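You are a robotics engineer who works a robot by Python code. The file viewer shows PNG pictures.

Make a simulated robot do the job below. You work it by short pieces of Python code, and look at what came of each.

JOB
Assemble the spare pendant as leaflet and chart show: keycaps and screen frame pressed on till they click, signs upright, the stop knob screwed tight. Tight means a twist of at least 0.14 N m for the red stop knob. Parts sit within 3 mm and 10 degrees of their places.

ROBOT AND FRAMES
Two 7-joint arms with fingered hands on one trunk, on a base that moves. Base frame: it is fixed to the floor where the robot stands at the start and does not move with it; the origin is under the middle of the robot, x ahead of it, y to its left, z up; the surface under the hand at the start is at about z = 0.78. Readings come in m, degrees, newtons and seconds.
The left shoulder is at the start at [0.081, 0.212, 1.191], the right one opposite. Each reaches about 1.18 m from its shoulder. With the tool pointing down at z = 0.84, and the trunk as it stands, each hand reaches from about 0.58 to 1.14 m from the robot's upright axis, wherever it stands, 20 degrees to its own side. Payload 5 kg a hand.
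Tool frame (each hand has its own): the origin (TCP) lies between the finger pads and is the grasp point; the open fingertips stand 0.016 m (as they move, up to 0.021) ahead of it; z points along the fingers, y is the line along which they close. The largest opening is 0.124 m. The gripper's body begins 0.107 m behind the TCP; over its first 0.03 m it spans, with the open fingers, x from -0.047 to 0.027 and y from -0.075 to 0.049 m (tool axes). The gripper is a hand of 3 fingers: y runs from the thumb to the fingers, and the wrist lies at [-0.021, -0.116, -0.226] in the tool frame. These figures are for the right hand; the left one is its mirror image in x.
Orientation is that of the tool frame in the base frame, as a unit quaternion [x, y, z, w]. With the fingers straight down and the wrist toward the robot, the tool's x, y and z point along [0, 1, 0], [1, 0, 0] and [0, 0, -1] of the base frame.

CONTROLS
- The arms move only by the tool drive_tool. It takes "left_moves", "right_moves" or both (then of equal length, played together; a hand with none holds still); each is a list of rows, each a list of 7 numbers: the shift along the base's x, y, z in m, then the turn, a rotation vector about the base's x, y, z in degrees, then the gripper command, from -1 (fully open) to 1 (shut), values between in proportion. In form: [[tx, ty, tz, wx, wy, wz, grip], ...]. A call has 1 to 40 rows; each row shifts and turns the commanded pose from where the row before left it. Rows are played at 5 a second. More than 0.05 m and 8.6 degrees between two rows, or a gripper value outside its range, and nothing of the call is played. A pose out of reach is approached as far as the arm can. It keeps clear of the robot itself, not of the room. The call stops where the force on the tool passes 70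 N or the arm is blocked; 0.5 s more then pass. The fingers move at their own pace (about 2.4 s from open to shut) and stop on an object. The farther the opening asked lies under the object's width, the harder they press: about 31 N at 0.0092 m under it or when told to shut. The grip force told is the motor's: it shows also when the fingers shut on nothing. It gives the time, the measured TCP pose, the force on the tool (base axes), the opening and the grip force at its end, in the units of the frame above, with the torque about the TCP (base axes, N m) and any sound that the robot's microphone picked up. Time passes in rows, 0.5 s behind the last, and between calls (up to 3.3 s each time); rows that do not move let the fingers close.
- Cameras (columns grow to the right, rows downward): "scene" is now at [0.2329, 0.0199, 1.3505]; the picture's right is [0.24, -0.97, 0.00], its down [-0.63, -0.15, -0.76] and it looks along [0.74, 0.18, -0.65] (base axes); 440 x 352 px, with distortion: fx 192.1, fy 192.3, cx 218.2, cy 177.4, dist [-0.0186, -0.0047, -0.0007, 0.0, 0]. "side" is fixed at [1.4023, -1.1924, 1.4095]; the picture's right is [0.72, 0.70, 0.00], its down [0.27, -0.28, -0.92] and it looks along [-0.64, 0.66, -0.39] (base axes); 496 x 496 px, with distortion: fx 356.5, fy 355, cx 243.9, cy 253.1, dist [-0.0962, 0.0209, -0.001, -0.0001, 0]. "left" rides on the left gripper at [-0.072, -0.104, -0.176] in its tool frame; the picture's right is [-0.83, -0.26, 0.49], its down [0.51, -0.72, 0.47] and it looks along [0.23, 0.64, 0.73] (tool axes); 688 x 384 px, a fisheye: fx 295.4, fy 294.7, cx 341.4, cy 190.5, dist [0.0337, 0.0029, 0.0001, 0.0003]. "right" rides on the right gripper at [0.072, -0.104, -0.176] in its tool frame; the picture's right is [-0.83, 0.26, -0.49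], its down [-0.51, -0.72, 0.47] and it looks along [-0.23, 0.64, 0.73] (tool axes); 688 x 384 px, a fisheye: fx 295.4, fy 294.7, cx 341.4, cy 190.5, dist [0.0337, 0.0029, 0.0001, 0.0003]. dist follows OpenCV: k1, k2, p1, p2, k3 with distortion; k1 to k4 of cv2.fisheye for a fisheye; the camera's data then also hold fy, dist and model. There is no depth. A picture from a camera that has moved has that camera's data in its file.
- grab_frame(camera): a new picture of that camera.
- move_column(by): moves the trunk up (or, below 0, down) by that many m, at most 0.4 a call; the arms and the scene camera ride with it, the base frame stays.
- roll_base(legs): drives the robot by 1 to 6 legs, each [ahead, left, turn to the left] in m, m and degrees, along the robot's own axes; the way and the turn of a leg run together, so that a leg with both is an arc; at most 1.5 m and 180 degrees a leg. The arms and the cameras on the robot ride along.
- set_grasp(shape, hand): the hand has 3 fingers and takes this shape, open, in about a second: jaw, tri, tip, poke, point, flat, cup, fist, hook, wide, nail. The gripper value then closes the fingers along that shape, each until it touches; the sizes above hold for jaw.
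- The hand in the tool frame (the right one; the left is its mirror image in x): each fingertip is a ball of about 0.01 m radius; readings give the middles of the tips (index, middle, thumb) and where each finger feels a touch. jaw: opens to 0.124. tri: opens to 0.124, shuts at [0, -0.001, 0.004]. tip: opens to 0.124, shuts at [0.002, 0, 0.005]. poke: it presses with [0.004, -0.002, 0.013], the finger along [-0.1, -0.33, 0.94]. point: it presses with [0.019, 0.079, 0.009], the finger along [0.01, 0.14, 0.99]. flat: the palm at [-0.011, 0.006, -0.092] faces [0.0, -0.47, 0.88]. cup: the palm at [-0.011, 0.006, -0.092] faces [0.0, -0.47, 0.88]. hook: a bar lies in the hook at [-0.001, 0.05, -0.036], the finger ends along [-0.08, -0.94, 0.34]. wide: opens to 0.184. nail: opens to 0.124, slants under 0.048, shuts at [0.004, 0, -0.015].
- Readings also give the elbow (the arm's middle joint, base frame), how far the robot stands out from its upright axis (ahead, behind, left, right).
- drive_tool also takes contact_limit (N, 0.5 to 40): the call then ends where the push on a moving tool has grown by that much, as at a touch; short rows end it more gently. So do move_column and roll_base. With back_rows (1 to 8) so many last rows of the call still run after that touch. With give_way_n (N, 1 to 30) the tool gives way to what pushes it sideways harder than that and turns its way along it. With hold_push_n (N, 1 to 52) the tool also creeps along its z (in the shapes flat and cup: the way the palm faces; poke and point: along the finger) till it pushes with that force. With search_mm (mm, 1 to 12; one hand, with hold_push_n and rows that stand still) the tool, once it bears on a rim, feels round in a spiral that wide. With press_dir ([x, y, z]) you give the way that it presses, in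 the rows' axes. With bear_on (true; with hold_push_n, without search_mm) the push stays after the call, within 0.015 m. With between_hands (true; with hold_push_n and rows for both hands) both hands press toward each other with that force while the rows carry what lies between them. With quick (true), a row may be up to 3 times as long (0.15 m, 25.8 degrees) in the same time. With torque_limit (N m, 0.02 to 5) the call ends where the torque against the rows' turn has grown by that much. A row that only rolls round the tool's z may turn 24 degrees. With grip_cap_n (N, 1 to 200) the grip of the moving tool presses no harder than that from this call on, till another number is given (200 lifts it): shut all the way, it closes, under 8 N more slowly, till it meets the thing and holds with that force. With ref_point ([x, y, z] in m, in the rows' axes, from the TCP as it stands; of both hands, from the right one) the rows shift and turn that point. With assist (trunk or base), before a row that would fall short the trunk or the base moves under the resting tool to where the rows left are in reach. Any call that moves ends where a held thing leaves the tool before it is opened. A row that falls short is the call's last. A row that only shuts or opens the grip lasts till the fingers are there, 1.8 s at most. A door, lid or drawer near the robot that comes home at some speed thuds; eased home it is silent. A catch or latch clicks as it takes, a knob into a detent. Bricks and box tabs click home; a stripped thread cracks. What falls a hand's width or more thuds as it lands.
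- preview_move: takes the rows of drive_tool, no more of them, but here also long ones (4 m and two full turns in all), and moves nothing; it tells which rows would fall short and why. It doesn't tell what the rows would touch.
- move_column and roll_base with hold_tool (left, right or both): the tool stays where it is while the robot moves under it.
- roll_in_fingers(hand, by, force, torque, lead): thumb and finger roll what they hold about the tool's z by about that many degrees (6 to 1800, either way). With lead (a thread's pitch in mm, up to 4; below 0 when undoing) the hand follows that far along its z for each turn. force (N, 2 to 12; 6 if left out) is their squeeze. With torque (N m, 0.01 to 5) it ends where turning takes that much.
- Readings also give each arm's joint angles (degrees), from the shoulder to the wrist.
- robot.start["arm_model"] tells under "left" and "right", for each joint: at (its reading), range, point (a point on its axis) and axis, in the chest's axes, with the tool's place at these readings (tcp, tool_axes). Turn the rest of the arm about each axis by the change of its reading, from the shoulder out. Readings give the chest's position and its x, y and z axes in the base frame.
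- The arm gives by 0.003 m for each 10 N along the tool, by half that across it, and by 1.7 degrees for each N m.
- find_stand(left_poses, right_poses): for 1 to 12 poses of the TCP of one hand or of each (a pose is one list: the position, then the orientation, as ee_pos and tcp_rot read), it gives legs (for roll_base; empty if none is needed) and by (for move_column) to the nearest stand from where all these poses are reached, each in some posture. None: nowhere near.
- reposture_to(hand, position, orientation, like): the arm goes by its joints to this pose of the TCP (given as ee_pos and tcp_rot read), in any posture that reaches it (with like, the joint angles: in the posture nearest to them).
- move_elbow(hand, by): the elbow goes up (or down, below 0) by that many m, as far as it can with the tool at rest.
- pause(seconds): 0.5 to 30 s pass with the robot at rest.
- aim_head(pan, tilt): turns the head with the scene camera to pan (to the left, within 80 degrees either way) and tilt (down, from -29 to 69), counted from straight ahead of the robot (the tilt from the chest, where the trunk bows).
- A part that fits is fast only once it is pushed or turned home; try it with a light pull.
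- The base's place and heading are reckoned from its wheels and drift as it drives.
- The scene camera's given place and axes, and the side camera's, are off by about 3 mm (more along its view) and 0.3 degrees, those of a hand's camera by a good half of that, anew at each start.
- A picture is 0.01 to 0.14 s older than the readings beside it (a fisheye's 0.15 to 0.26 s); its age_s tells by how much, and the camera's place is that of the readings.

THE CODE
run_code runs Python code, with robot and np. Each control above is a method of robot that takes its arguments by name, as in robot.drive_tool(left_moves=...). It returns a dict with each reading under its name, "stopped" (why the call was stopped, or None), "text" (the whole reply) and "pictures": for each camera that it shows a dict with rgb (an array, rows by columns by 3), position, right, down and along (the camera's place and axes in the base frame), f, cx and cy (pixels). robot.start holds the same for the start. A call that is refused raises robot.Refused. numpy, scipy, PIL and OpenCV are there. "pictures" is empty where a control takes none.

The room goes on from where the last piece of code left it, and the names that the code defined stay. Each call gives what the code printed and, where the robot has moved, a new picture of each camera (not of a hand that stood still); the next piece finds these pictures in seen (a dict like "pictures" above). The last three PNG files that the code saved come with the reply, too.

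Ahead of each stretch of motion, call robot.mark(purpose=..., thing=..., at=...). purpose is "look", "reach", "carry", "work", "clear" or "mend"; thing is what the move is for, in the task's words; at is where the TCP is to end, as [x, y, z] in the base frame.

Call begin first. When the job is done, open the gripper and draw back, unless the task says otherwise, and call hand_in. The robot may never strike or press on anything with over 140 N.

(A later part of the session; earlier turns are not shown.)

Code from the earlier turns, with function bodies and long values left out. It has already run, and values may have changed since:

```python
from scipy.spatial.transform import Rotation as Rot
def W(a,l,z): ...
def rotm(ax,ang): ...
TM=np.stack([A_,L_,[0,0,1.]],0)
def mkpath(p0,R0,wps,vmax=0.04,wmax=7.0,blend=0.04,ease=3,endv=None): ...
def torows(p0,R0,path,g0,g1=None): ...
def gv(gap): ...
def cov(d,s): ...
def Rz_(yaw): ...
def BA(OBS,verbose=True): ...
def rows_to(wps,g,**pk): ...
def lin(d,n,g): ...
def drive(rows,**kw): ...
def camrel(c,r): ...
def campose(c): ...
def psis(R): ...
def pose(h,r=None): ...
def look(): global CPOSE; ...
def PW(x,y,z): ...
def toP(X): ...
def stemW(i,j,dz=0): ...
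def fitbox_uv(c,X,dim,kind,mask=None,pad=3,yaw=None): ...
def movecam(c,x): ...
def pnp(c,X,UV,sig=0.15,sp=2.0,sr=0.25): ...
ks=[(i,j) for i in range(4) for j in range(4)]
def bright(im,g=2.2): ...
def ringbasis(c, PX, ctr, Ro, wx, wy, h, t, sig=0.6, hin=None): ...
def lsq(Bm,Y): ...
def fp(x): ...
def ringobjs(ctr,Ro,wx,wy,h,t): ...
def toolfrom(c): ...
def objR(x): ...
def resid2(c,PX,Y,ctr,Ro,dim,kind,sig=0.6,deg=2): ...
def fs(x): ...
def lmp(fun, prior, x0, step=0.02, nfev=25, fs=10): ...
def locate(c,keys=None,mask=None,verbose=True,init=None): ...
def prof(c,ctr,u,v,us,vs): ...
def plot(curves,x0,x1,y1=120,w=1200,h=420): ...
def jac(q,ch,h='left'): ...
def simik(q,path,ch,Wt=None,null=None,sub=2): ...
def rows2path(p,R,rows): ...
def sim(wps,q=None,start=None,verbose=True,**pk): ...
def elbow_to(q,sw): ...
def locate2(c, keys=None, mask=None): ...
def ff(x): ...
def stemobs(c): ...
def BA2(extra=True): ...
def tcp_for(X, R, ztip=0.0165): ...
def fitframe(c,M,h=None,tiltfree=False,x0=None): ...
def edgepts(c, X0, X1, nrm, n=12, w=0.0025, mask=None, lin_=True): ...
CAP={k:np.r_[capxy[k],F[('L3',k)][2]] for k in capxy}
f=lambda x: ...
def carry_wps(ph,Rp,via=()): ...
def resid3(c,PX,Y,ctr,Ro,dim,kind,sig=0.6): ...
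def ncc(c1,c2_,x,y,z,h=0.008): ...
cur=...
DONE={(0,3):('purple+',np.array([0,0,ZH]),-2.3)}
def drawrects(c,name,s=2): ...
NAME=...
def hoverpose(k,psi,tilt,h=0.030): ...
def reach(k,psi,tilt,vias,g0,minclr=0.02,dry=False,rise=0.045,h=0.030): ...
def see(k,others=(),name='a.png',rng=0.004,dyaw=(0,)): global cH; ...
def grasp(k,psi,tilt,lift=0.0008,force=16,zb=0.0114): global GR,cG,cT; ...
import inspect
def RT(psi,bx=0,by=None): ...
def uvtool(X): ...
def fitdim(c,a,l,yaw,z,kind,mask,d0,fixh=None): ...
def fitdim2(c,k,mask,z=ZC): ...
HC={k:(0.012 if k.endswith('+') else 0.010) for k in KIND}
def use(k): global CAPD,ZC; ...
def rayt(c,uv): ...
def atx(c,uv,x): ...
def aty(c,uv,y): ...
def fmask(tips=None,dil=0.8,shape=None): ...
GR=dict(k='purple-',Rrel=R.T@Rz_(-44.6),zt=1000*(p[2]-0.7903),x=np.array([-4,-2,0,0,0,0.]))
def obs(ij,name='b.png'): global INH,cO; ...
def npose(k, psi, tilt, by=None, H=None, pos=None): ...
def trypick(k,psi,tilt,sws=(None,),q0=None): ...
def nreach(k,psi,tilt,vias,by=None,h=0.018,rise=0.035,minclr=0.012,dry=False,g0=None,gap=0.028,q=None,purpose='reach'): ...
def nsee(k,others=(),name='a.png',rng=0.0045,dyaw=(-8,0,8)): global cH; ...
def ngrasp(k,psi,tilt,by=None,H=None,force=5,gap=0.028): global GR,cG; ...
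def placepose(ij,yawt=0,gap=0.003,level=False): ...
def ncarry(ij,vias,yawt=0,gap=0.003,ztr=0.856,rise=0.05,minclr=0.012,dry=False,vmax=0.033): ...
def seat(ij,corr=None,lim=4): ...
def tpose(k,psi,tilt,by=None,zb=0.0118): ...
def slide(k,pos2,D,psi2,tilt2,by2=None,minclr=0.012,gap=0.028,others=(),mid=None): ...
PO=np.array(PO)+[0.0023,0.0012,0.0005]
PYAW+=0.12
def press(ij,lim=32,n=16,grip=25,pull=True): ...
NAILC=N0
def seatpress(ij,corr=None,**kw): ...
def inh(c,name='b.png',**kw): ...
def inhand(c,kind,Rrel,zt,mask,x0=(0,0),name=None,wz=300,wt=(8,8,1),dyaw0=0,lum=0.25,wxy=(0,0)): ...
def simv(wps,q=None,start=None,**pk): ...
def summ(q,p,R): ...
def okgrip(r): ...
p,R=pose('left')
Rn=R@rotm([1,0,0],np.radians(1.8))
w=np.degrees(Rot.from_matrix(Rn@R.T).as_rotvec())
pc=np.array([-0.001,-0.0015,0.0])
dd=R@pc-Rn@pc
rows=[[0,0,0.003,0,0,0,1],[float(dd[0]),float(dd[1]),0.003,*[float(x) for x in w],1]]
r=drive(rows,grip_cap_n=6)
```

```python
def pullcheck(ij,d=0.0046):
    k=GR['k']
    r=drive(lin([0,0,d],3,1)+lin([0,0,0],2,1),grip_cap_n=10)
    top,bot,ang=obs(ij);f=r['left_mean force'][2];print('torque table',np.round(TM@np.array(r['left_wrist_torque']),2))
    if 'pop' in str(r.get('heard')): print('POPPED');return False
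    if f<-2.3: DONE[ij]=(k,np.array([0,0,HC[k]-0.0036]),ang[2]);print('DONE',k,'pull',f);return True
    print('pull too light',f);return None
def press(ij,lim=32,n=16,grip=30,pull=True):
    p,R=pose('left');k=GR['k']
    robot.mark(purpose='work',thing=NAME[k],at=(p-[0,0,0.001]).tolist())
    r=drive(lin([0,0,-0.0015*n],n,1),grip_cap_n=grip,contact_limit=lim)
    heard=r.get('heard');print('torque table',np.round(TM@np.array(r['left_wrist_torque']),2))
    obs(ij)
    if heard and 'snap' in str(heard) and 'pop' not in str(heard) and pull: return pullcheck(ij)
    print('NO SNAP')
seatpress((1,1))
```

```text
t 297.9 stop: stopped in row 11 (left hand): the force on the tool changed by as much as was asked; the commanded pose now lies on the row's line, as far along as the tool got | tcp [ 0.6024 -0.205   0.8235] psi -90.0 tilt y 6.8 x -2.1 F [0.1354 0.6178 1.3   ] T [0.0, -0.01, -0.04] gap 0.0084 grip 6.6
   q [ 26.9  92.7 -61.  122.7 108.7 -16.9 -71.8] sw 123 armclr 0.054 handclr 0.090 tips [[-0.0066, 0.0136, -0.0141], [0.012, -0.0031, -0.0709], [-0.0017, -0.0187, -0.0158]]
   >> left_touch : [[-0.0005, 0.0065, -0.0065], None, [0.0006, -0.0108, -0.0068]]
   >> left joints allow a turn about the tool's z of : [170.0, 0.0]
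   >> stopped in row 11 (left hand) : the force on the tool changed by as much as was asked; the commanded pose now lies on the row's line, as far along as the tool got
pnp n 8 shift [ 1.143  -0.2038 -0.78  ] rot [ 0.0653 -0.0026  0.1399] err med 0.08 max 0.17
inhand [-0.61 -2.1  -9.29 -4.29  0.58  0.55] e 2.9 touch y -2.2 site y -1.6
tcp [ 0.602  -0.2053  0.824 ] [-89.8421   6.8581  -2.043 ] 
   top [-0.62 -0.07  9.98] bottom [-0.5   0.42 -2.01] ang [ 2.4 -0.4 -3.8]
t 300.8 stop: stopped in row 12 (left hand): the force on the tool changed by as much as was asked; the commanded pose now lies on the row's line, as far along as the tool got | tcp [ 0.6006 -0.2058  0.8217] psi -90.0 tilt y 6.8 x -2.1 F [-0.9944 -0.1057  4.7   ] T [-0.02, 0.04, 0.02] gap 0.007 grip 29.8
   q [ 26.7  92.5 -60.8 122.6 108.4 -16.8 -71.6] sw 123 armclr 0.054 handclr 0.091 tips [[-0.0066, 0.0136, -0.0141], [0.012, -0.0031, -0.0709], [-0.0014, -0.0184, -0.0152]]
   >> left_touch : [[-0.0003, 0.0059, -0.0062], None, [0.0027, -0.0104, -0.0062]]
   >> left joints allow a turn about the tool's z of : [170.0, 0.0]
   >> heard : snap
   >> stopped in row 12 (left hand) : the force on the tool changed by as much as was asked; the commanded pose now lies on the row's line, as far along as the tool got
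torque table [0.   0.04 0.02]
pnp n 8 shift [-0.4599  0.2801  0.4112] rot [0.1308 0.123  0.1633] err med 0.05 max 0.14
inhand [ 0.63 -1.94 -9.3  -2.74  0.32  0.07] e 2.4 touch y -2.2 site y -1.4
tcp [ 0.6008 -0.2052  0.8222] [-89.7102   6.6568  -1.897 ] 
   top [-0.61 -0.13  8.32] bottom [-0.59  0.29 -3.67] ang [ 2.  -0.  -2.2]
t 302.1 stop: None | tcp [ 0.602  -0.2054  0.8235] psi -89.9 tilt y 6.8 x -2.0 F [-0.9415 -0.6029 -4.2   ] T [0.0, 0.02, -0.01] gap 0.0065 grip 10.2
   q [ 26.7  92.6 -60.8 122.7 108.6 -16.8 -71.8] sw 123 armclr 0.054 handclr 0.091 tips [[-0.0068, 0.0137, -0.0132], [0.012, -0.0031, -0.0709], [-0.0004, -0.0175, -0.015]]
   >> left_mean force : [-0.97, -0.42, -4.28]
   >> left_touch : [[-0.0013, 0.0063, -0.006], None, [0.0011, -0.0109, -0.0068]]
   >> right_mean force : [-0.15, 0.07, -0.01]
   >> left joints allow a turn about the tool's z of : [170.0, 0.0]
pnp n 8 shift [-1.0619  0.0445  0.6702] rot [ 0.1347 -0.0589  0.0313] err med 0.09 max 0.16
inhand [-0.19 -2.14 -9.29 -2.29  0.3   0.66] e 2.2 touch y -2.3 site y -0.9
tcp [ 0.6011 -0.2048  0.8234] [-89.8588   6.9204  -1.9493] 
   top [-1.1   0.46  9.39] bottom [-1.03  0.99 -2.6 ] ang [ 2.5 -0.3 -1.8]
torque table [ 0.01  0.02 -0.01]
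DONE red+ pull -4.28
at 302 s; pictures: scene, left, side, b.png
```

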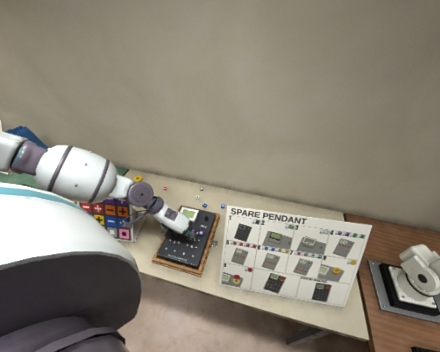

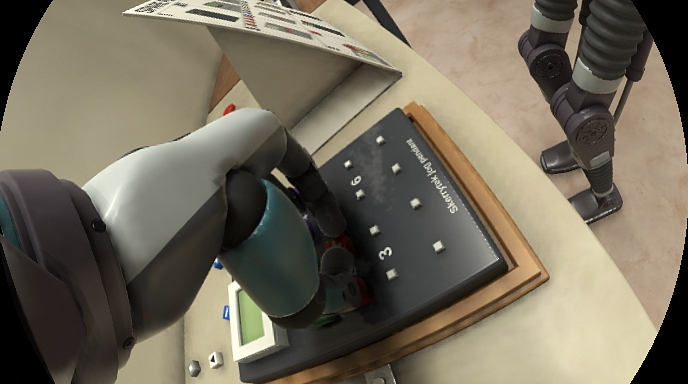

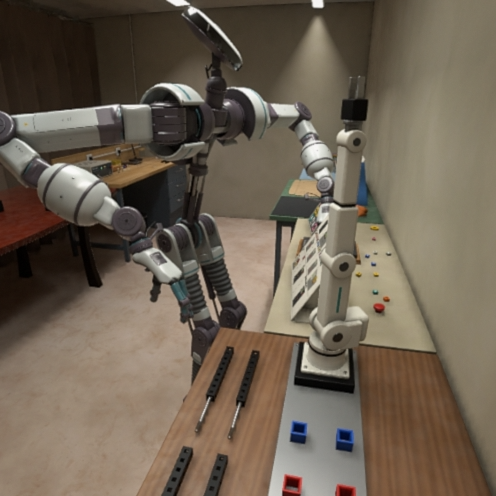

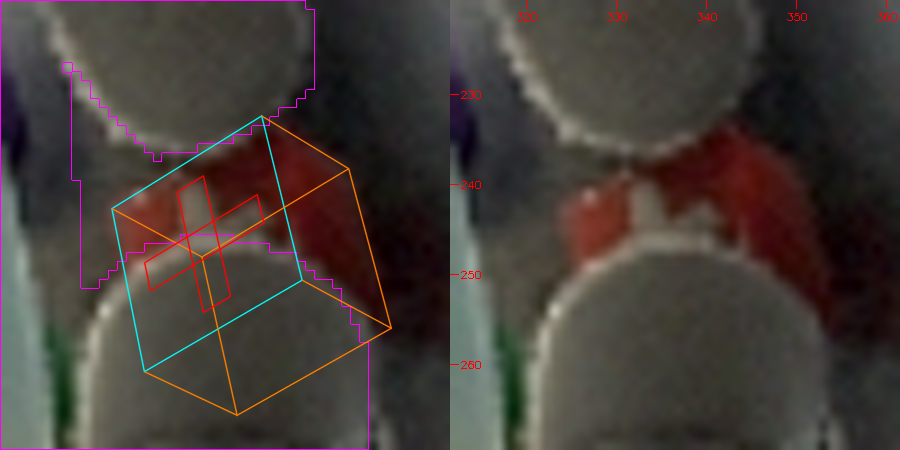

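```python
def recheck(ij,by,tilt=4,Hn=0.0035,d=0.0028,up=0.009,g0=None):
    global GR
    k=DONE[ij][0];use(k)
    c_=locate2(look(),[q for q in ks if q not in DONE],fmask());p,R=toolfrom(c_)
    Rg=RT(-90,tilt,by);pg=stemW(*ij,HC[k]-0.0036-Hn)-Rg@NAILC
    g=gv(0.018)
    robot.mark(purpose='work',thing=NAME[k],at=pg.tolist())
    zt=max(p[2],pg[2])+up
    pa=p.copy();pa[2]=zt
    wps=[(np.r_[pg[:2],zt],Rg),(pg,Rg)]
    print(sim([(pa,R)]+wps,start=(p,R),verbose=False)[2])
    rows=[[0,0,0,0,0,0,gv(0.016)],[0,0,float(zt-p[2]),0,0,0,g]]+torows(pa,R,mkpath(pa,R,wps,vmax=0.012,blend=0.004,ease=1),g)+[[0,0,0,0,0,0,1]]*2
    r=drive(rows,grip_cap_n=10,contact_limit=12)
    c_=locate2(look(),[q for q in ks if q not in DONE],fmask());p,R=toolfrom(c_)
    loc=1000*R.T@(stemW(*ij,HC[k]-0.0036)-p);print('cap top in tool',np.round(loc,1))
    GR=dict(k=k,Rrel=R.T@Rz_(PYAW),zt=loc[2],x=np.r_[loc,0,0,0],X=loc/1000)
    t=r['left_touch'];assert r['stopped'] is None and t[0] is not None and t[2] is not None
    return pullcheck(ij,d+max(0,r['left_contact_force'][2])/2500)
recheck((0,1),-2)
```

```text
pnp n 8 shift [-1.0717  0.0278  0.6878] rot [ 0.1411 -0.0617  0.0319] err med 0.09 max 0.15
0.03424957915311298
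t 307.6 stop: None | tcp [ 0.6326 -0.2055  0.8232] psi -89.9 tilt y 4.2 x -1.9 F [0.1883 0.1206 0.5   ] T [0.03, 0.0, 0.03] gap 0.0087 grip 10.2
   q [ 28.8  89.7 -58.1 118.  112.1 -24.3 -72.4] sw 118 armclr 0.035 handclr 0.080 tips [[-0.0063, 0.0131, -0.0141], [0.0127, -0.0047, -0.0665], [-0.0026, -0.0182, -0.0163]]
   >> left_mean force : [0.32, -0.27, 0.82]
   >> left_touch : [[-0.0005, 0.0064, -0.0059], None, [0.0022, -0.0116, -0.006]]
   >> right_mean force : [-0.14, -0.18, -0.22]
   >> left joints allow a turn about the tool's z of : [160.0, -10.0]
   >> heard : pop
pnp n 9 shift [-0.3453  1.0981  0.4844] rot [ 0.1277  0.09   -0.0335] err med 0.07 max 0.15
cap top in tool [-2.4 -1.5 -7.9]
t 308.8 stop: None | tcp [ 0.6337 -0.2062  0.8252] psi -89.9 tilt y 4.2 x -1.9 F [-0.9432 -0.0198 -5.8   ] T [-0.01, -0.01, 0.01] gap 0.0075 grip 10.3
   q [ 28.8  89.8 -58.  118.2 112.  -24.3 -72.3] sw 118 armclr 0.037 handclr 0.080 tips [[-0.0064, 0.0126, -0.0131], [0.012, -0.0025, -0.071], [-0.0026, -0.0182, -0.0163]]
   >> left_mean force : [0.26, -0.58, -4.83]
   >> left_touch : [[-0.0001, 0.0065, -0.0063], None, [0.0026, -0.0105, -0.0049]]
   >> right_mean force : [-0.19, 0.59, -0.11]
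   >> left joints allow a turn about the tool's z of : [160.0, -10.0]
pnp n 9 shift [-0.1406  1.1911  0.0819] rot [-0.0572  0.2366  0.1872] err med 0.11 max 0.22
inhand [-2.47 -2.06 -7.87  0.42  0.07  0.28] e 1.9 touch y -2.0 site y -1.8
tcp [ 0.6335 -0.2045  0.8244] [-89.6933   4.0283  -1.987 ] 
   top [-0.42  0.42  8.89] bottom [-0.42  0.44 -3.11] ang [0.1 0.  0.5]
torque table [-0.01 -0.    0.01]
DONE green+ pull -4.83
at 309 s; pictures: scene, left, side, b.png
```

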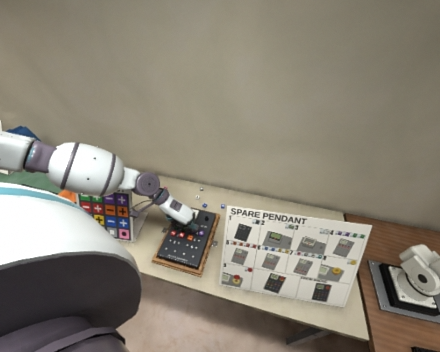

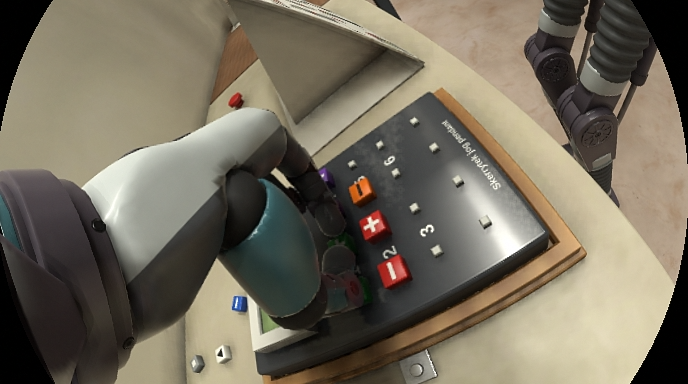

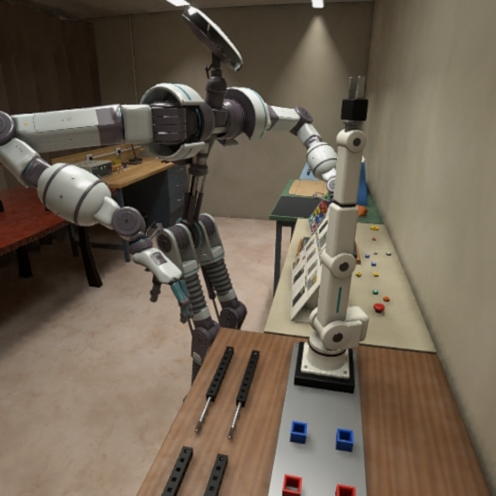

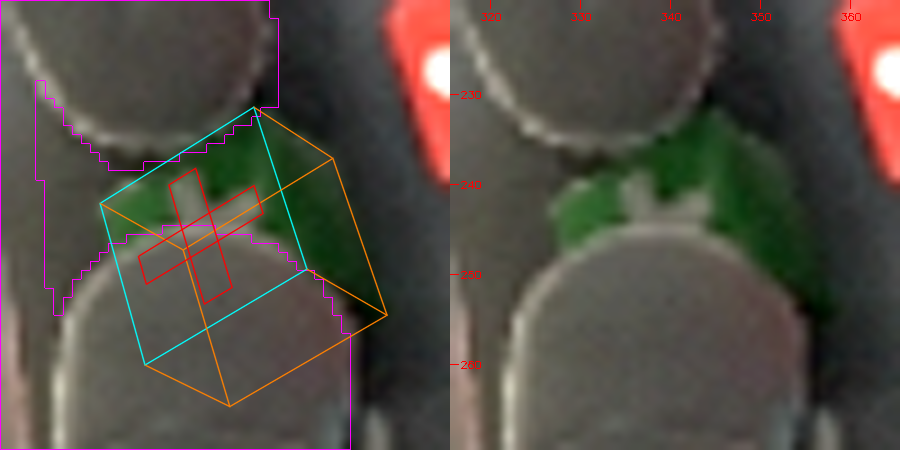

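```python
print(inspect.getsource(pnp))
r=drive(lin([0,0,0.0015],2,1)+lin([0,0,0],2,1))
top,bot,ang=obs((0,1))
```

```text
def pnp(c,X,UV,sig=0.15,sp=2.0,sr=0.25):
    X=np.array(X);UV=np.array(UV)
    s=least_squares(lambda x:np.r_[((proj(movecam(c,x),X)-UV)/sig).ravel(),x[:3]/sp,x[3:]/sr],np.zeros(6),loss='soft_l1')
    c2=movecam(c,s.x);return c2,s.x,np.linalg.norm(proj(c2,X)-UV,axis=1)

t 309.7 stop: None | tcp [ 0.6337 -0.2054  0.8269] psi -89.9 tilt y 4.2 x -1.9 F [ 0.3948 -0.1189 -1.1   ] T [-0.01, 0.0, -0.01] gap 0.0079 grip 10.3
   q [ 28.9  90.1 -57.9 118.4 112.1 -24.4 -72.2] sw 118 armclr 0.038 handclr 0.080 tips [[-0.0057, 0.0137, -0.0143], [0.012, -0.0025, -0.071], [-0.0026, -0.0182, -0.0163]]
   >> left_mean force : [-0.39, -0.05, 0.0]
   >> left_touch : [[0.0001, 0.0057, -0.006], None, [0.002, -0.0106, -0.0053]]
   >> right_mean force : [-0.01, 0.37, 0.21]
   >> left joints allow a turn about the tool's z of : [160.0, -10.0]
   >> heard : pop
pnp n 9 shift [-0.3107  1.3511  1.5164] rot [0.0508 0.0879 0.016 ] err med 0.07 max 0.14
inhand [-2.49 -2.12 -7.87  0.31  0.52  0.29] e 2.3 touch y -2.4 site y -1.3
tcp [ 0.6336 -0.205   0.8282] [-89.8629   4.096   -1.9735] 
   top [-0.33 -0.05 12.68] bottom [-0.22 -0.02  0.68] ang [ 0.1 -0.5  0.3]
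at 310 s; pictures: scene, left, side, b.png
```

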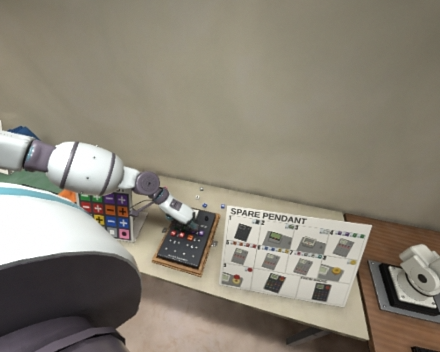

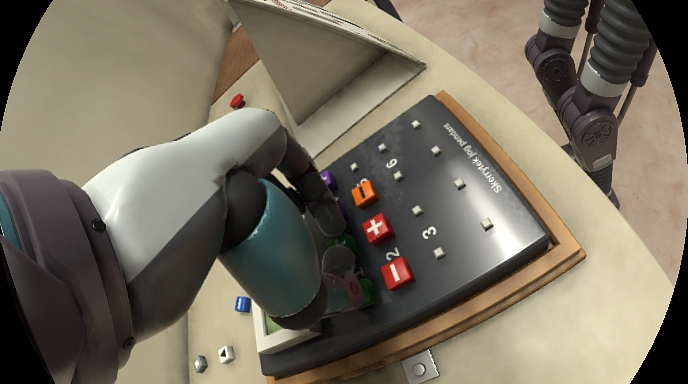

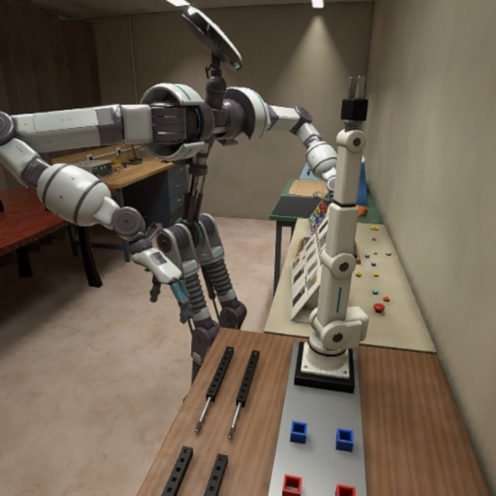

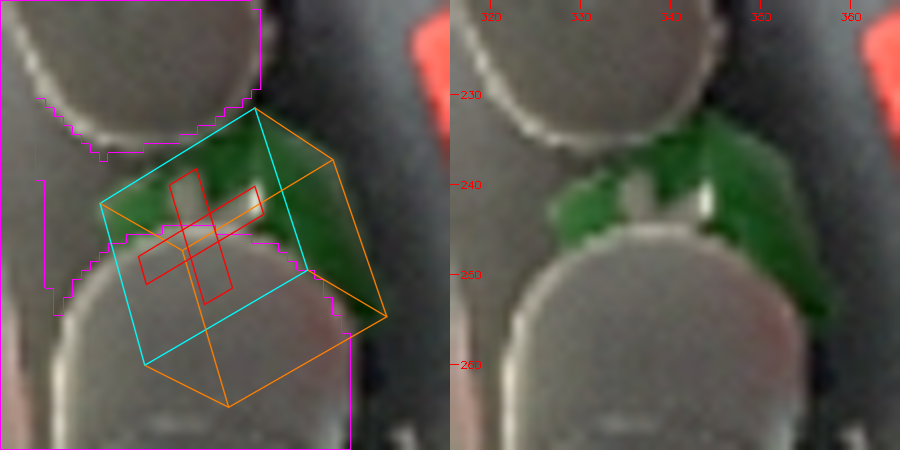

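```python
DONE.pop((0,1))
def pullcheck(ij,d=0.0033):
    k=GR['k']
    r=drive(lin([0,0,d],2,1)+lin([0,0,0],2,1),grip_cap_n=10)
    top,bot,ang=obs(ij);f=r['left_mean force'][2];print('torque table',np.round(TM@np.array(r['left_wrist_torque']),2))
    if 'pop' in str(r.get('heard')): print('POPPED');return False
    if f<-0.6: DONE[ij]=(k,np.array([0,0,HC[k]-0.0036]),ang[2]);print('DONE',k,'pull',f);return True
    print('pull too light',f);return None
p,R=pose('left')
robot.mark(purpose='mend',thing='green plus keycap',at=(p-[0,0,0.004]).tolist())
r=drive(lin(W(0.0002,0,0.0018),1,1)+lin([0,0,-0.0088],11,1),contact_limit=4,grip_cap_n=6)
top,bot,ang=obs((0,1))
if bot[2]<-1.8: press((0,1))
```

```text
t 311.5 stop: stopped in row 6 (left hand): the force on the tool changed by as much as was asked; the commanded pose now lies on the row's line, as far along as the tool got | tcp [ 0.6355 -0.2071  0.8278] psi -89.9 tilt y 4.2 x -1.9 F [0.1007 0.7549 0.4   ] T [-0.02, -0.02, 0.01] gap 0.0082 grip 6.7
   q [ 28.9  90.  -57.8 118.4 112.  -24.5 -72. ] sw 117 armclr 0.039 handclr 0.081 tips [[-0.0057, 0.0137, -0.0143], [0.012, -0.0025, -0.071], [-0.002, -0.0179, -0.0158]]
   >> left_touch : [[0.0004, 0.0055, -0.0055], None, [0.0035, -0.0113, -0.0061]]
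   >> left joints allow a turn about the tool's z of : [160.0, -10.0]
   >> stopped in row 6 (left hand) : the force on the tool changed by as much as was asked; the commanded pose now lies on the row's line, as far along as the tool got
pnp n 9 shift [-0.3454  1.0185 -0.3974] rot [-0.0851  0.0327  0.0257] err med 0.10 max 0.18
inhand [-2.06 -2.14 -7.87 -2.28  0.15  0.34] e 2.0 touch y -2.9 site y -1.1
tcp [ 0.6339 -0.2058  0.828 ] [-89.8629   4.1243  -2.0536] 
   top [ 0.36 -0.83 12.5 ] bottom [ 0.39 -0.8   0.5 ] ang [ 0.1 -0.2 -2.3]
at 311 s; pictures: scene, side, b.png
```

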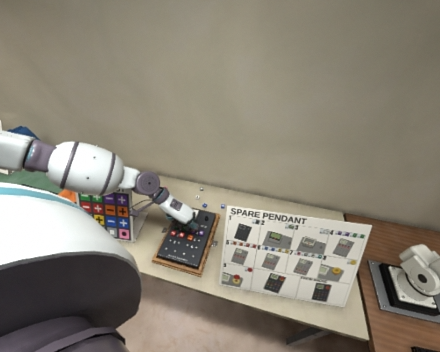

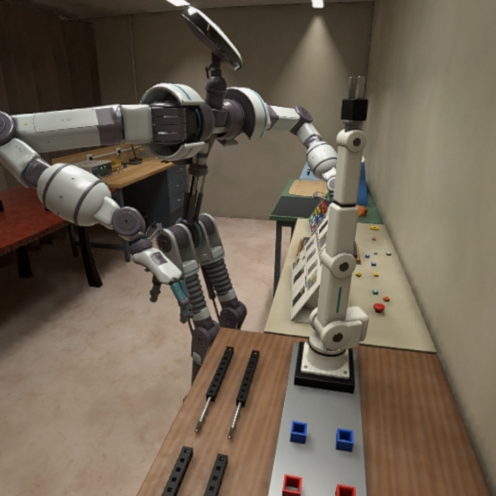

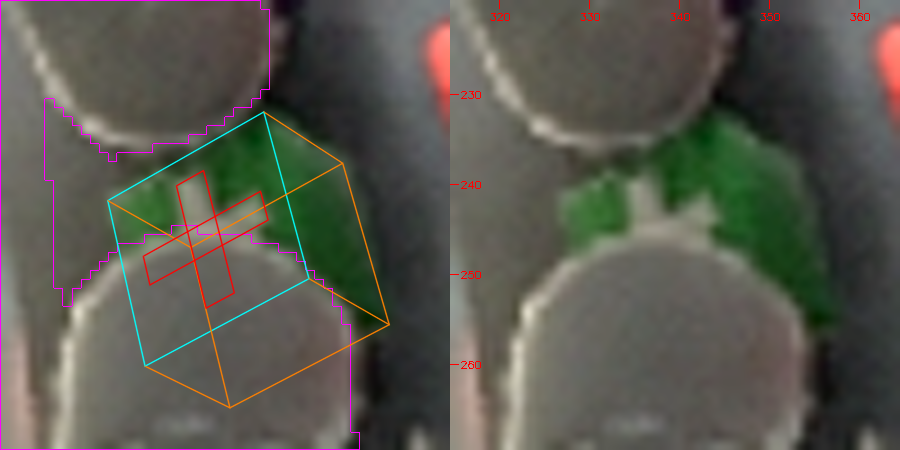

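```python
def reseat(ij,corr=None,**kw):
    top,bot,ang=INH
    off=(0.4*top+0.6*bot)[:2] if corr is None else np.array(corr)
    d=-Rz_(PYAW)@np.r_[off,0]/1000
    r=drive(lin(d+[0,0,0.0008],1,1)+lin([0,0,-0.0072],9,1),contact_limit=4)
    top,bot,ang=obs(ij)
    if bot[2]<-1.7 and np.linalg.norm(bot[:2])<1.6 and abs((ang[2]+45)%90-45)<8: return press(ij,**kw)
    print('NOT SEATED')
reseat((0,1),(0.4,-0.9))
```

```text
t 313.9 stop: stopped in row 9 (left hand): the force on the tool changed by as much as was asked; the commanded pose now lies on the row's line, as far along as the tool got | tcp [ 0.634  -0.2065  0.8249] psi -89.9 tilt y 4.2 x -1.9 F [ 0.5699 -1.3875  1.2   ] T [0.01, 0.01, 0.0] gap 0.0086 grip 5.6
   q [ 28.7  89.9 -57.9 118.1 112.3 -24.3 -72.6] sw 118 armclr 0.036 handclr 0.081 tips [[-0.0053, 0.0125, -0.014], [0.012, -0.0025, -0.071], [-0.0029, -0.0177, -0.0162]]
   >> left_touch : [[0.0, 0.0057, -0.0059], None, [0.0034, -0.011, -0.0061]]
   >> left joints allow a turn about the tool's z of : [160.0, -10.0]
   >> stopped in row 9 (left hand) : the force on the tool changed by as much as was asked; the commanded pose now lies on the row's line, as far along as the tool got
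pnp n 9 shift [0.5244 1.5123 0.1777] rot [0.0598 0.122  0.0911] err med 0.08 max 0.28
inhand [-1.91 -1.68 -7.87  0.   -0.16  0.03] e 1.5 touch y -2.6 site y -1.6
tcp [ 0.6332 -0.2041  0.8248] [-89.8455   4.0747  -1.9771] 
   top [-0.13  0.41  9.38] bottom [-0.17  0.39 -2.62] ang [-0.1  0.2 -0.1]
t 316.9 stop: stopped in row 12 (left hand): the force on the tool changed by as much as was asked; the commanded pose now lies on the row's line, as far along as the tool got | tcp [ 0.6349 -0.2046  0.8223] psi -89.9 tilt y 4.3 x -1.9 F [-1.343   1.8484  3.6   ] T [0.04, 0.01, 0.02] gap 0.0077 grip 29.8
   q [ 28.4  89.6 -57.7 117.9 112.1 -24.3 -72.6] sw 118 armclr 0.036 handclr 0.078 tips [[-0.0066, 0.013, -0.0132], [0.0121, -0.0034, -0.0699], [-0.0025, -0.0174, -0.0175]]
   >> left_touch : [[-0.0007, 0.0059, -0.0052], None, [0.0012, -0.0099, -0.0068]]
   >> left joints allow a turn about the tool's z of : [160.0, -10.0]
   >> heard : snap
   >> stopped in row 12 (left hand) : the force on the tool changed by as much as was asked; the commanded pose now lies on the row's line, as far along as the tool got
torque table [ 0.04 -0.01  0.02]
pnp n 9 shift [-1.0254  1.3268  0.7962] rot [0.033  0.2006 0.0195] err med 0.08 max 0.17
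inhand [-1.77 -0.99 -7.88 -1.52  0.17 -0.04] e 1.7 touch y -2.0 site y -1.2
tcp [ 0.6336 -0.2046  0.8223] [-89.8689   4.0645  -1.9671] 
   top [ 0.33 -0.71  6.9 ] bottom [ 0.35 -0.75 -5.1 ] ang [-0.2 -0.1 -1.6]
t 318.1 stop: None | tcp [ 0.6325 -0.205   0.8234] psi -89.9 tilt y 4.1 x -2.0 F [-1.2818 -1.5643 -3.7   ] T [-0.02, 0.0, 0.0] gap 0.0068 grip 10.1
   q [ 28.3  89.8 -57.7 118.  112.3 -24.3 -72.8] sw 118 armclr 0.035 handclr 0.079 tips [[-0.006, 0.0122, -0.0122], [0.0119, -0.0026, -0.0707], [-0.0007, -0.0188, -0.0157]]
   >> left_mean force : [-1.87, -1.58, -3.07]
   >> left_touch : [[-0.0004, 0.0059, -0.0046], None, [0.002, -0.0098, -0.0065]]
   >> right_mean force : [0.18, -0.02, 0.25]
   >> left joints allow a turn about the tool's z of : [160.0, -10.0]
pnp n 9 shift [-0.535   1.717   0.8209] rot [-0.0203  0.0404 -0.032 ] err med 0.08 max 0.20
inhand [-1.12 -1.65 -7.88 -1.43  0.16  0.06] e 2.4 touch y -1.9 site y -2.3
tcp [ 0.6324 -0.2047  0.823 ] [-89.9331   4.1097  -1.9585] 
   top [-0.17 -0.14  7.61] bottom [-0.14 -0.16 -4.39] ang [-0.1 -0.2 -1.6]
torque table [-0.02  0.01  0.  ]
DONE green+ pull -3.07
at 318 s; pictures: scene, left, side, b.png
```

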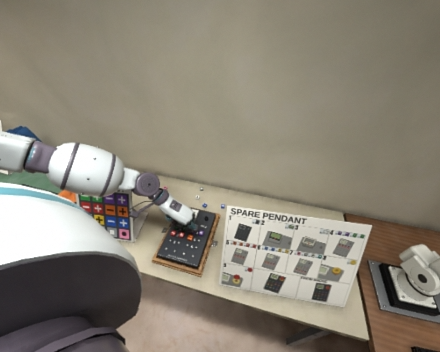

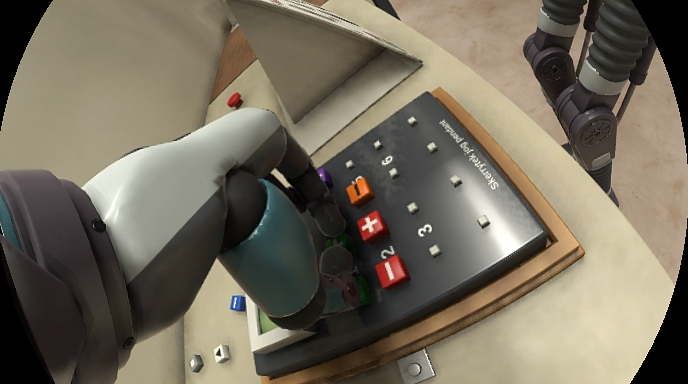

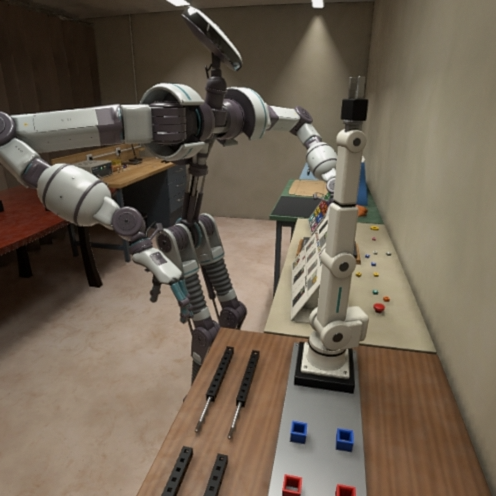

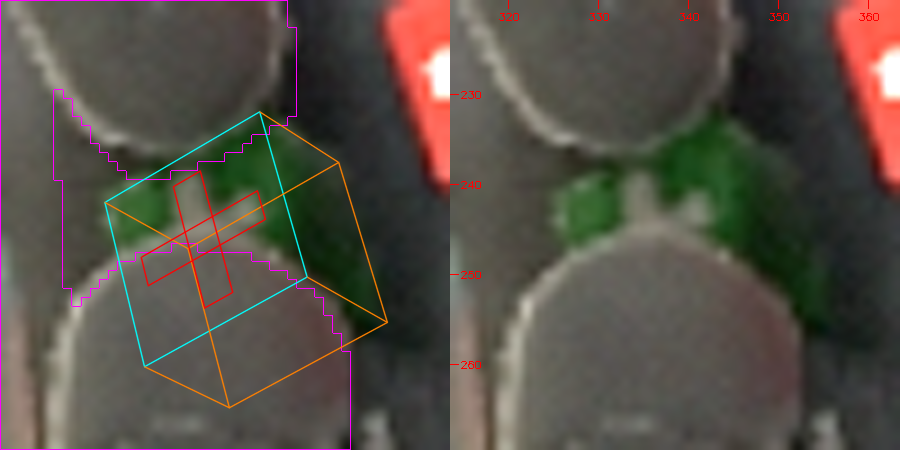

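```python
def regrip(ij,by,tilt=4,Hn=0.0042,up=0.009,force=6):
    global GR
    k=DONE[ij][0];use(k)
    c_=locate2(look(),[q for q in ks if q not in DONE],fmask());p,R=toolfrom(c_)
    Rg=RT(-90,tilt,by);pg=stemW(*ij,HC[k]-0.0033-Hn)-Rg@NAILC
    g=gv(0.018)
    robot.mark(purpose='mend',thing=NAME[k],at=pg.tolist())
    zt=max(p[2],pg[2])+up
    pa=p.copy();pa[2]=zt
    wps=[(np.r_[pg[:2],zt],Rg),(pg,Rg)]
    rows=[[0,0,-0.0012,0,0,0,1],[0,0,0,0,0,0,g],[0,0,0.001,0,0,0,g],[0,0,float(zt-p[2]-0.0005),0,0,0,g]]+torows(pa,R,mkpath(pa,R,wps,vmax=0.012,blend=0.004,ease=1),g)+[[0,0,0,0,0,0,1]]*2
    r=drive(rows,grip_cap_n=force,contact_limit=12)
    c_=locate2(look(),[q for q in ks if q not in DONE],fmask());p,R=toolfrom(c_)
    loc=1000*R.T@(stemW(*ij,HC[k]-0.0030)-p);print('cap top in tool',np.round(loc,1))
    GR=dict(k=k,Rrel=R.T@Rz_(PYAW),zt=loc[2],x=np.r_[loc,0,0,0],X=loc/1000)
    t=r['left_touch'];assert r['stopped'] is None and t[0] is not None and t[2] is not None
    obs(ij)
regrip((1,1),-2)
r=drive(lin([0,0,0.003],5,1),contact_limit=2.5)
obs((1,1))
```

```text
pnp n 9 shift [-0.5289  1.7105  0.8214] rot [-0.0191  0.0418 -0.0334] err med 0.08 max 0.20
t 322.9 stop: None | tcp [ 0.6057 -0.2061  0.8224] psi -90.3 tilt y 3.7 x -2.0 F [0.7334 1.4255 0.3   ] T [-0.01, 0.03, 0.01] gap 0.0102 grip 5.6
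   q [ 26.7  91.5 -59.  120.9 111.9 -21.4 -73. ] sw 121 armclr 0.046 handclr 0.086 tips [[-0.0051, 0.0142, -0.0141], [0.0115, -0.0058, -0.0643], [-0.004, -0.0177, -0.0159]]
   >> left_mean force : [-0.08, -0.11, 0.27]
   >> left_touch : [[-0.0015, 0.0071, -0.0078], None, [0.0001, -0.0104, -0.0079]]
   >> right_mean force : [0.29, -0.13, 0.03]
   >> left joints allow a turn about the tool's z of : [170.0, -10.0]
pnp n 8 shift [-0.6235  1.3671  0.1512] rot [ 0.0964  0.0768 -0.0412] err med 0.06 max 0.09
cap top in tool [ -2.6  -1.1 -10. ]
pnp n 8 shift [-0.6281  1.3568  0.1513] rot [ 0.0985  0.0759 -0.0402] err med 0.06 max 0.10
inhand [-2.62 -0.67 -9.99 -0.99  0.01 -0.  ] e 2.3 touch y -1.6 site y -0.7
tcp [ 0.6041 -0.2042  0.8223] [-90.3502   3.649   -1.9578] 
   top [-0.03 -0.4   9.01] bottom [-0.03 -0.4  -2.99] ang [ 0. -0. -1.]
t 324.2 stop: None | tcp [ 0.6033 -0.2048  0.825 ] psi -90.3 tilt y 3.7 x -2.0 F [ 0.4295 -0.256  -0.2   ] T [-0.01, 0.01, 0.02] gap 0.0102 grip 6.0
   q [ 26.7  91.8 -59.  121.2 112.  -21.4 -72.9] sw 121 armclr 0.047 handclr 0.087 tips [[-0.0051, 0.0142, -0.0141], [0.0133, -0.0033, -0.071], [-0.004, -0.0177, -0.0159]]
   >> left_touch : [[-0.0014, 0.007, -0.0079], None, [-0.0002, -0.0103, -0.0086]]
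   >> left joints allow a turn about the tool's z of : [170.0, -10.0]
pnp n 8 shift [-1.4992  1.3691 -0.4196] rot [ 0.0892  0.0238 -0.1132] err med 0.08 max 0.17
inhand [-2.45 -0.78 -9.99 -0.74  0.11 -0.1 ] e 2.1 touch y -1.6 site y -0.7
tcp [ 0.6033 -0.2041  0.8246] [-90.3567   3.6622  -1.955 ] 
   top [-0.66 -0.19 11.26] bottom [-0.64 -0.21 -0.74] ang [-0.1 -0.1 -0.8]
at 324 s; pictures: scene, left, side, b.png
```

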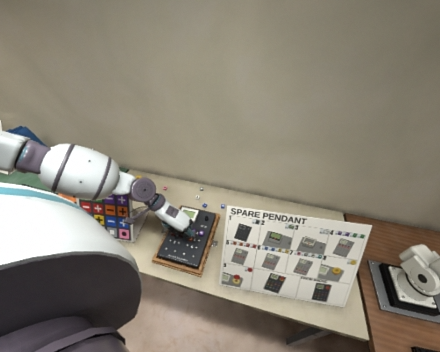

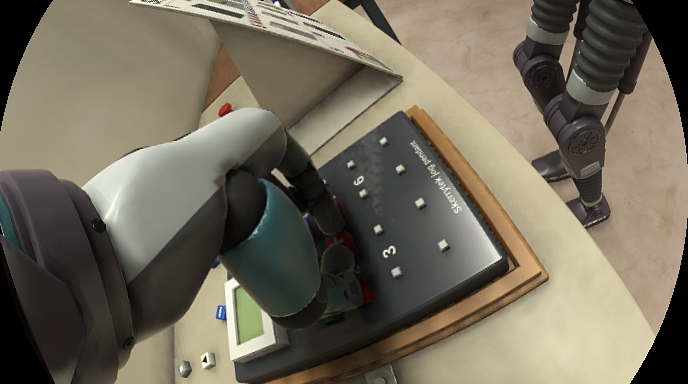

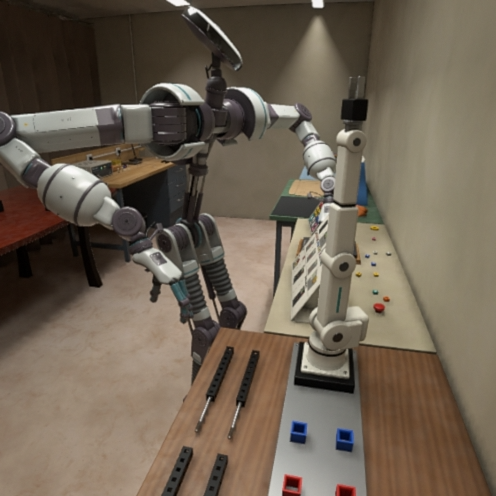

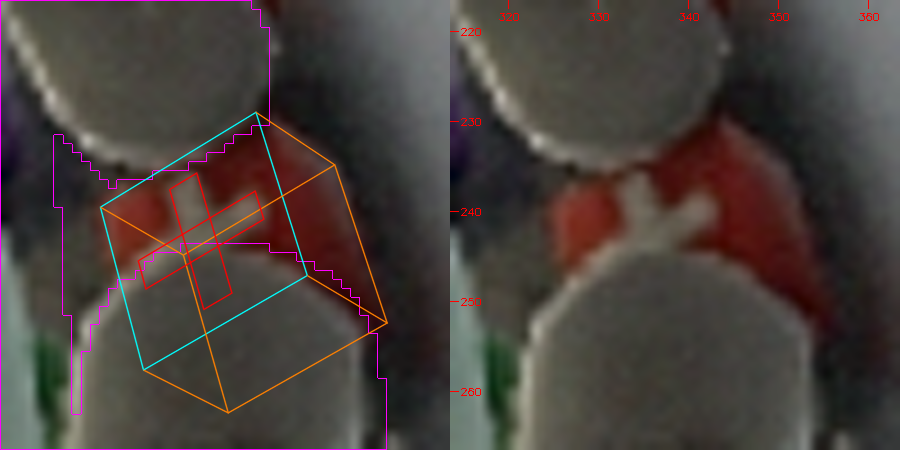

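```python
DONE.pop((1,1))
def pullcheck(ij,d=0.0028):
    k=GR['k']
    r=drive(lin([0,0,d],2,1)+lin([0,0,0],2,1),grip_cap_n=10)
    top,bot,ang=obs(ij);f=r['left_mean force'][2];print('torque table',np.round(TM@np.array(r['left_wrist_torque']),2))
    if 'pop' in str(r.get('heard')): print('POPPED');return False
    if f<-0.6: DONE[ij]=(k,np.array([0,0,HC[k]-0.0036]),ang[2]);print('DONE',k,'pull',f);return True
    print('pull too light',f);return None
p,R=pose('left')
Rn=R@rotm([1,0,0],np.radians(0.8));w=np.degrees(Rot.from_matrix(Rn@R.T).as_rotvec())
d=W(0.0005,0.0001,0.003)
r=drive([[float(d[0]),float(d[1]),0.003,*[float(x) for x in w],1]]+lin([0,0,-0.0088],11,1),contact_limit=4)
top,bot,ang=obs((1,1))
if bot[2]<-1.8: press((1,1))
```

```text
t 327.3 stop: stopped in row 12 (left hand): the force on the tool changed by as much as was asked; the commanded pose now lies on the row's line, as far along as the tool got | tcp [ 0.6042 -0.207   0.822 ] psi -90.3 tilt y 4.1 x -1.4 F [-0.702  -0.3965  0.4   ] T [-0.01, -0.02, 0.0] gap 0.0104 grip 6.0
   q [ 26.5  91.5 -58.7 121.2 109.2 -21.4 -70.5] sw 121 armclr 0.048 handclr 0.090 tips [[-0.0051, 0.0142, -0.0141], [0.0133, -0.0033, -0.071], [-0.004, -0.0177, -0.0159]]
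   >> left_touch : [[-0.0018, 0.0078, -0.008], None, [-0.0001, -0.0099, -0.0074]]
   >> left joints allow a turn about the tool's z of : [170.0, -10.0]
   >> stopped in row 12 (left hand) : the force on the tool changed by as much as was asked; the commanded pose now lies on the row's line, as far along as the tool got
pnp n 8 shift [0.4594 0.5465 1.0722] rot [0.2416 0.1924 0.0126] err med 0.07 max 0.19
inhand [-2.46 -0.71 -9.99  0.6  -0.31  0.03] e 1.9 touch y -1.1 site y -0.7
tcp [ 0.6043 -0.2042  0.8224] [-90.3761   3.8797  -1.2532] 
   top [ 0.3  -0.43  9.03] bottom [ 0.28 -0.28 -2.97] ang [0.7 0.1 0.6]
t 329.9 stop: stopped in row 11 (left hand): the force on the tool changed by as much as was asked; the commanded pose now lies on the row's line, as far along as the tool got | tcp [ 0.6051 -0.2056  0.821 ] psi -90.3 tilt y 4.1 x -1.4 F [-2.3869  1.0736  3.3   ] T [0.02, 0.0, -0.04] gap 0.0084 grip 30.1
   q [ 26.3  91.4 -58.6 121.2 109.2 -21.4 -70.5] sw 121 armclr 0.048 handclr 0.088 tips [[-0.0051, 0.0142, -0.0141], [0.014, -0.0032, -0.0706], [-0.0017, -0.0167, -0.016]]
   >> left_touch : [[0.0, 0.0081, -0.0079], None, [0.0012, -0.0106, -0.0074]]
   >> left joints allow a turn about the tool's z of : [170.0, -10.0]
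   >> heard : snap
   >> stopped in row 11 (left hand) : the force on the tool changed by as much as was asked; the commanded pose now lies on the row's line, as far along as the tool got
torque table [ 0.02 -0.01 -0.04]
pnp n 8 shift [-0.0396  3.0135 -1.3379] rot [ 0.1722  0.2877 -0.0092] err med 0.16 max 0.23
inhand [-2.39 -0.64 -9.98 -0.78  0.01  0.33] e 2.1 touch y -1.3 site y -0.2
tcp [ 0.604  -0.2039  0.8212] [-90.3838   3.7943  -1.3142] 
   top [ 0.05 -0.23  7.92] bottom [ 0.09 -0.02 -4.08] ang [ 1.  -0.2 -0.8]
t 331.0 stop: None | tcp [ 0.6054 -0.2056  0.8215] psi -90.3 tilt y 4.1 x -1.4 F [-3.5629 -1.4851 -3.3   ] T [-0.01, -0.01, 0.03] gap 0.0081 grip 10.3
   q [ 26.3  91.4 -58.6 121.2 109.4 -21.4 -70.8] sw 121 armclr 0.047 handclr 0.088 tips [[-0.0063, 0.0146, -0.0132], [0.0124, -0.0009, -0.0711], [-0.003, -0.0167, -0.0158]]
   >> left_mean force : [-1.72, -1.57, -3.09]
   >> left_touch : [[-0.0007, 0.0069, -0.0071], None, [0.0002, -0.0101, -0.0071]]
   >> right_mean force : [0.03, -0.17, 0.14]
   >> left joints allow a turn about the tool's z of : [170.0, -10.0]
pnp n 8 shift [-0.8467  3.0325 -1.1847] rot [0.2036 0.14   0.08  ] err med 0.09 max 0.17
inhand [-2.99 -0.82 -9.98 -0.82 -0.13  0.25] e 2.1 touch y -1.6 site y -0.0
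tcp [ 0.6042 -0.2037  0.822 ] [-90.3037   3.9654  -1.34  ] 
   top [-0.39  0.18  8.62] bottom [-0.35  0.36 -3.38] ang [ 0.9 -0.2 -0.8]
torque table [-0.01 -0.    0.03]
DONE red+ pull -3.09
at 331 s; pictures: scene, left, side, b.png
```

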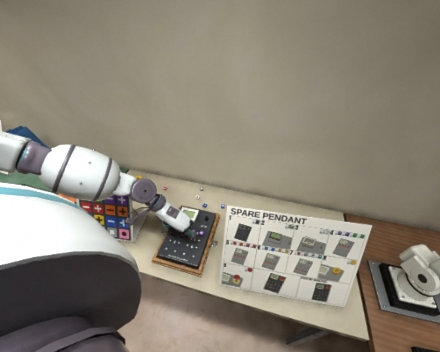

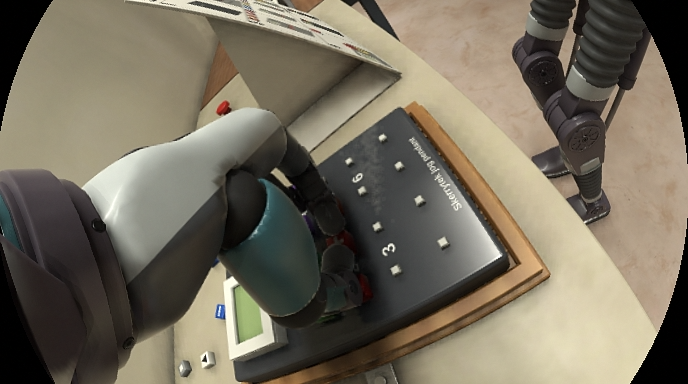

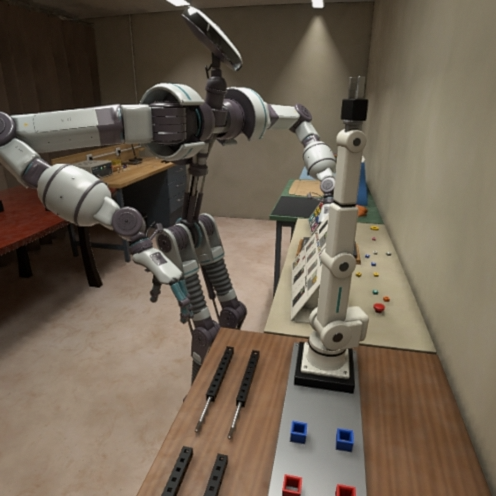

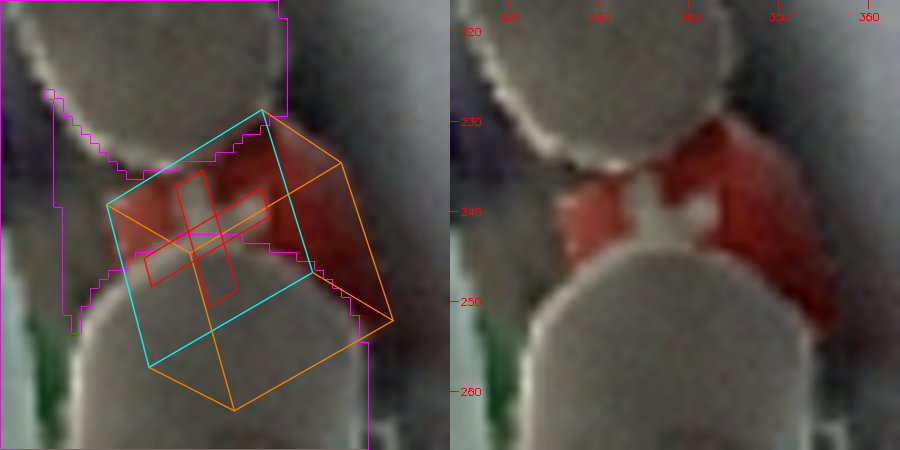

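```python
PO=PO+[0.0004,-0.0012,0]
HEARD=[]
_drive0=drive
def drive(rows,**kw):
    r=_drive0(rows,**kw)
    if r.get('heard'): HEARD.append((r['time_s'],r['heard']));print('!!!! HEARD',r['heard'])
    return r
def pullcheck(ij,d=None):
    k=GR['k'];fz=max(cur['left_contact_force'][2],0)
    d=min(0.004,(fz+1.8)/2100) if d is None else d
    r=drive(lin([0,0,d],2,1)+lin([0,0,0],2,1),grip_cap_n=10)
    top,bot,ang=obs(ij);f=r['left_mean force'][2];print('torque table',np.round(TM@np.array(r['left_wrist_torque']),2))
    if 'pop' in str(r.get('heard')): print('POPPED');return False
    if f<-0.6: DONE[ij]=(k,np.array([0,0,HC[k]-0.0036]),ang[2]);print('DONE',k,'pull',f);return True
    print('pull too light',f);return None
def nreach(k,psi,tilt,vias,by=None,h=0.016,rise=0.037,minclr=0.012,dry=False,rel=True,gap=0.026,q=None,purpose='reach'):
    use(k);p0,R0=pose('left');pg,Rg=npose(k,psi,tilt,by);ph=pg+[0,0,h]
    wps=[(p0+[0,0,rise],R0)]+list(vias)+[(ph+[0,0,0.025],Rg),(ph,Rg)]
    q1,s_,cl=sim(wps,q);q2,s2,cl2=sim([(pg,Rg)],q1,s_)
    if dry: return q2,s2
    assert min(cl,cl2)>minclr
    robot.mark(purpose=purpose,thing=NAME.get(k,k),at=pg.tolist())
    rows=rows_to(wps,gv(gap))+lin([0,0,0],1,gv(gap))
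    if rel:
        g0=gv(0.018);rows[0][6]=g0
        rows=[[0,0,-0.001,0,0,0,g0],[0,0,0.001,0,0,0,g0]]+rows
    r=drive(rows)
    nsee(k)
CAP['orange+']=np.array([0.829,-0.605,17.5])
VP=[(W(0.70,-0.25,0.864),RT(-88,2)),(W(0.80,-0.36,0.86),RT(-80,1))]
nreach('orange+',-72.5,1,VP)
```

```text
rows 17 arm 0.027(leaf,row 16) hand 0.045(leafb,row 16) jointmargin 20(j4) maxdq 6 min|q6| 22 sw_end 64 qend [ 55.  36. -58.  89.  60. -50. -13.]
rows 2 arm 0.027(leaf,row 0) hand 0.042(leafb,row 1) jointmargin 55(j4) maxdq 1 min|q6| 49 sw_end 64 qend [ 54.  36. -58.  87.  59. -49. -14.]
t 335.3 stop: None | tcp [ 0.8311 -0.6039  0.7953] psi -72.5 tilt y 1.1 x -1.1 F [0.2742 0.0694 0.9   ] T [0.0, 0.02, 0.02] gap 0.0249 grip 0.0
   q [ 54.6  36.1 -57.4  88.9  59.5 -50.3 -13.3] sw 63 armclr 0.028 handclr 0.044 tips [[-0.0046, 0.0232, -0.0144], [0.0134, -0.0057, -0.0573], [-0.0028, -0.024, -0.0164]]
   >> left joints allow a turn about the tool's z of : [160.0, -170.0]
   >> heard : pop
!!!! HEARD pop
orange+ [ 0.8294 -0.6095 17.4742 13.1461] was [ 0.829 -0.605 17.5  ] tool [-2.2  3.3  3.9]
at 335 s; pictures: scene, left, side, a.png
```

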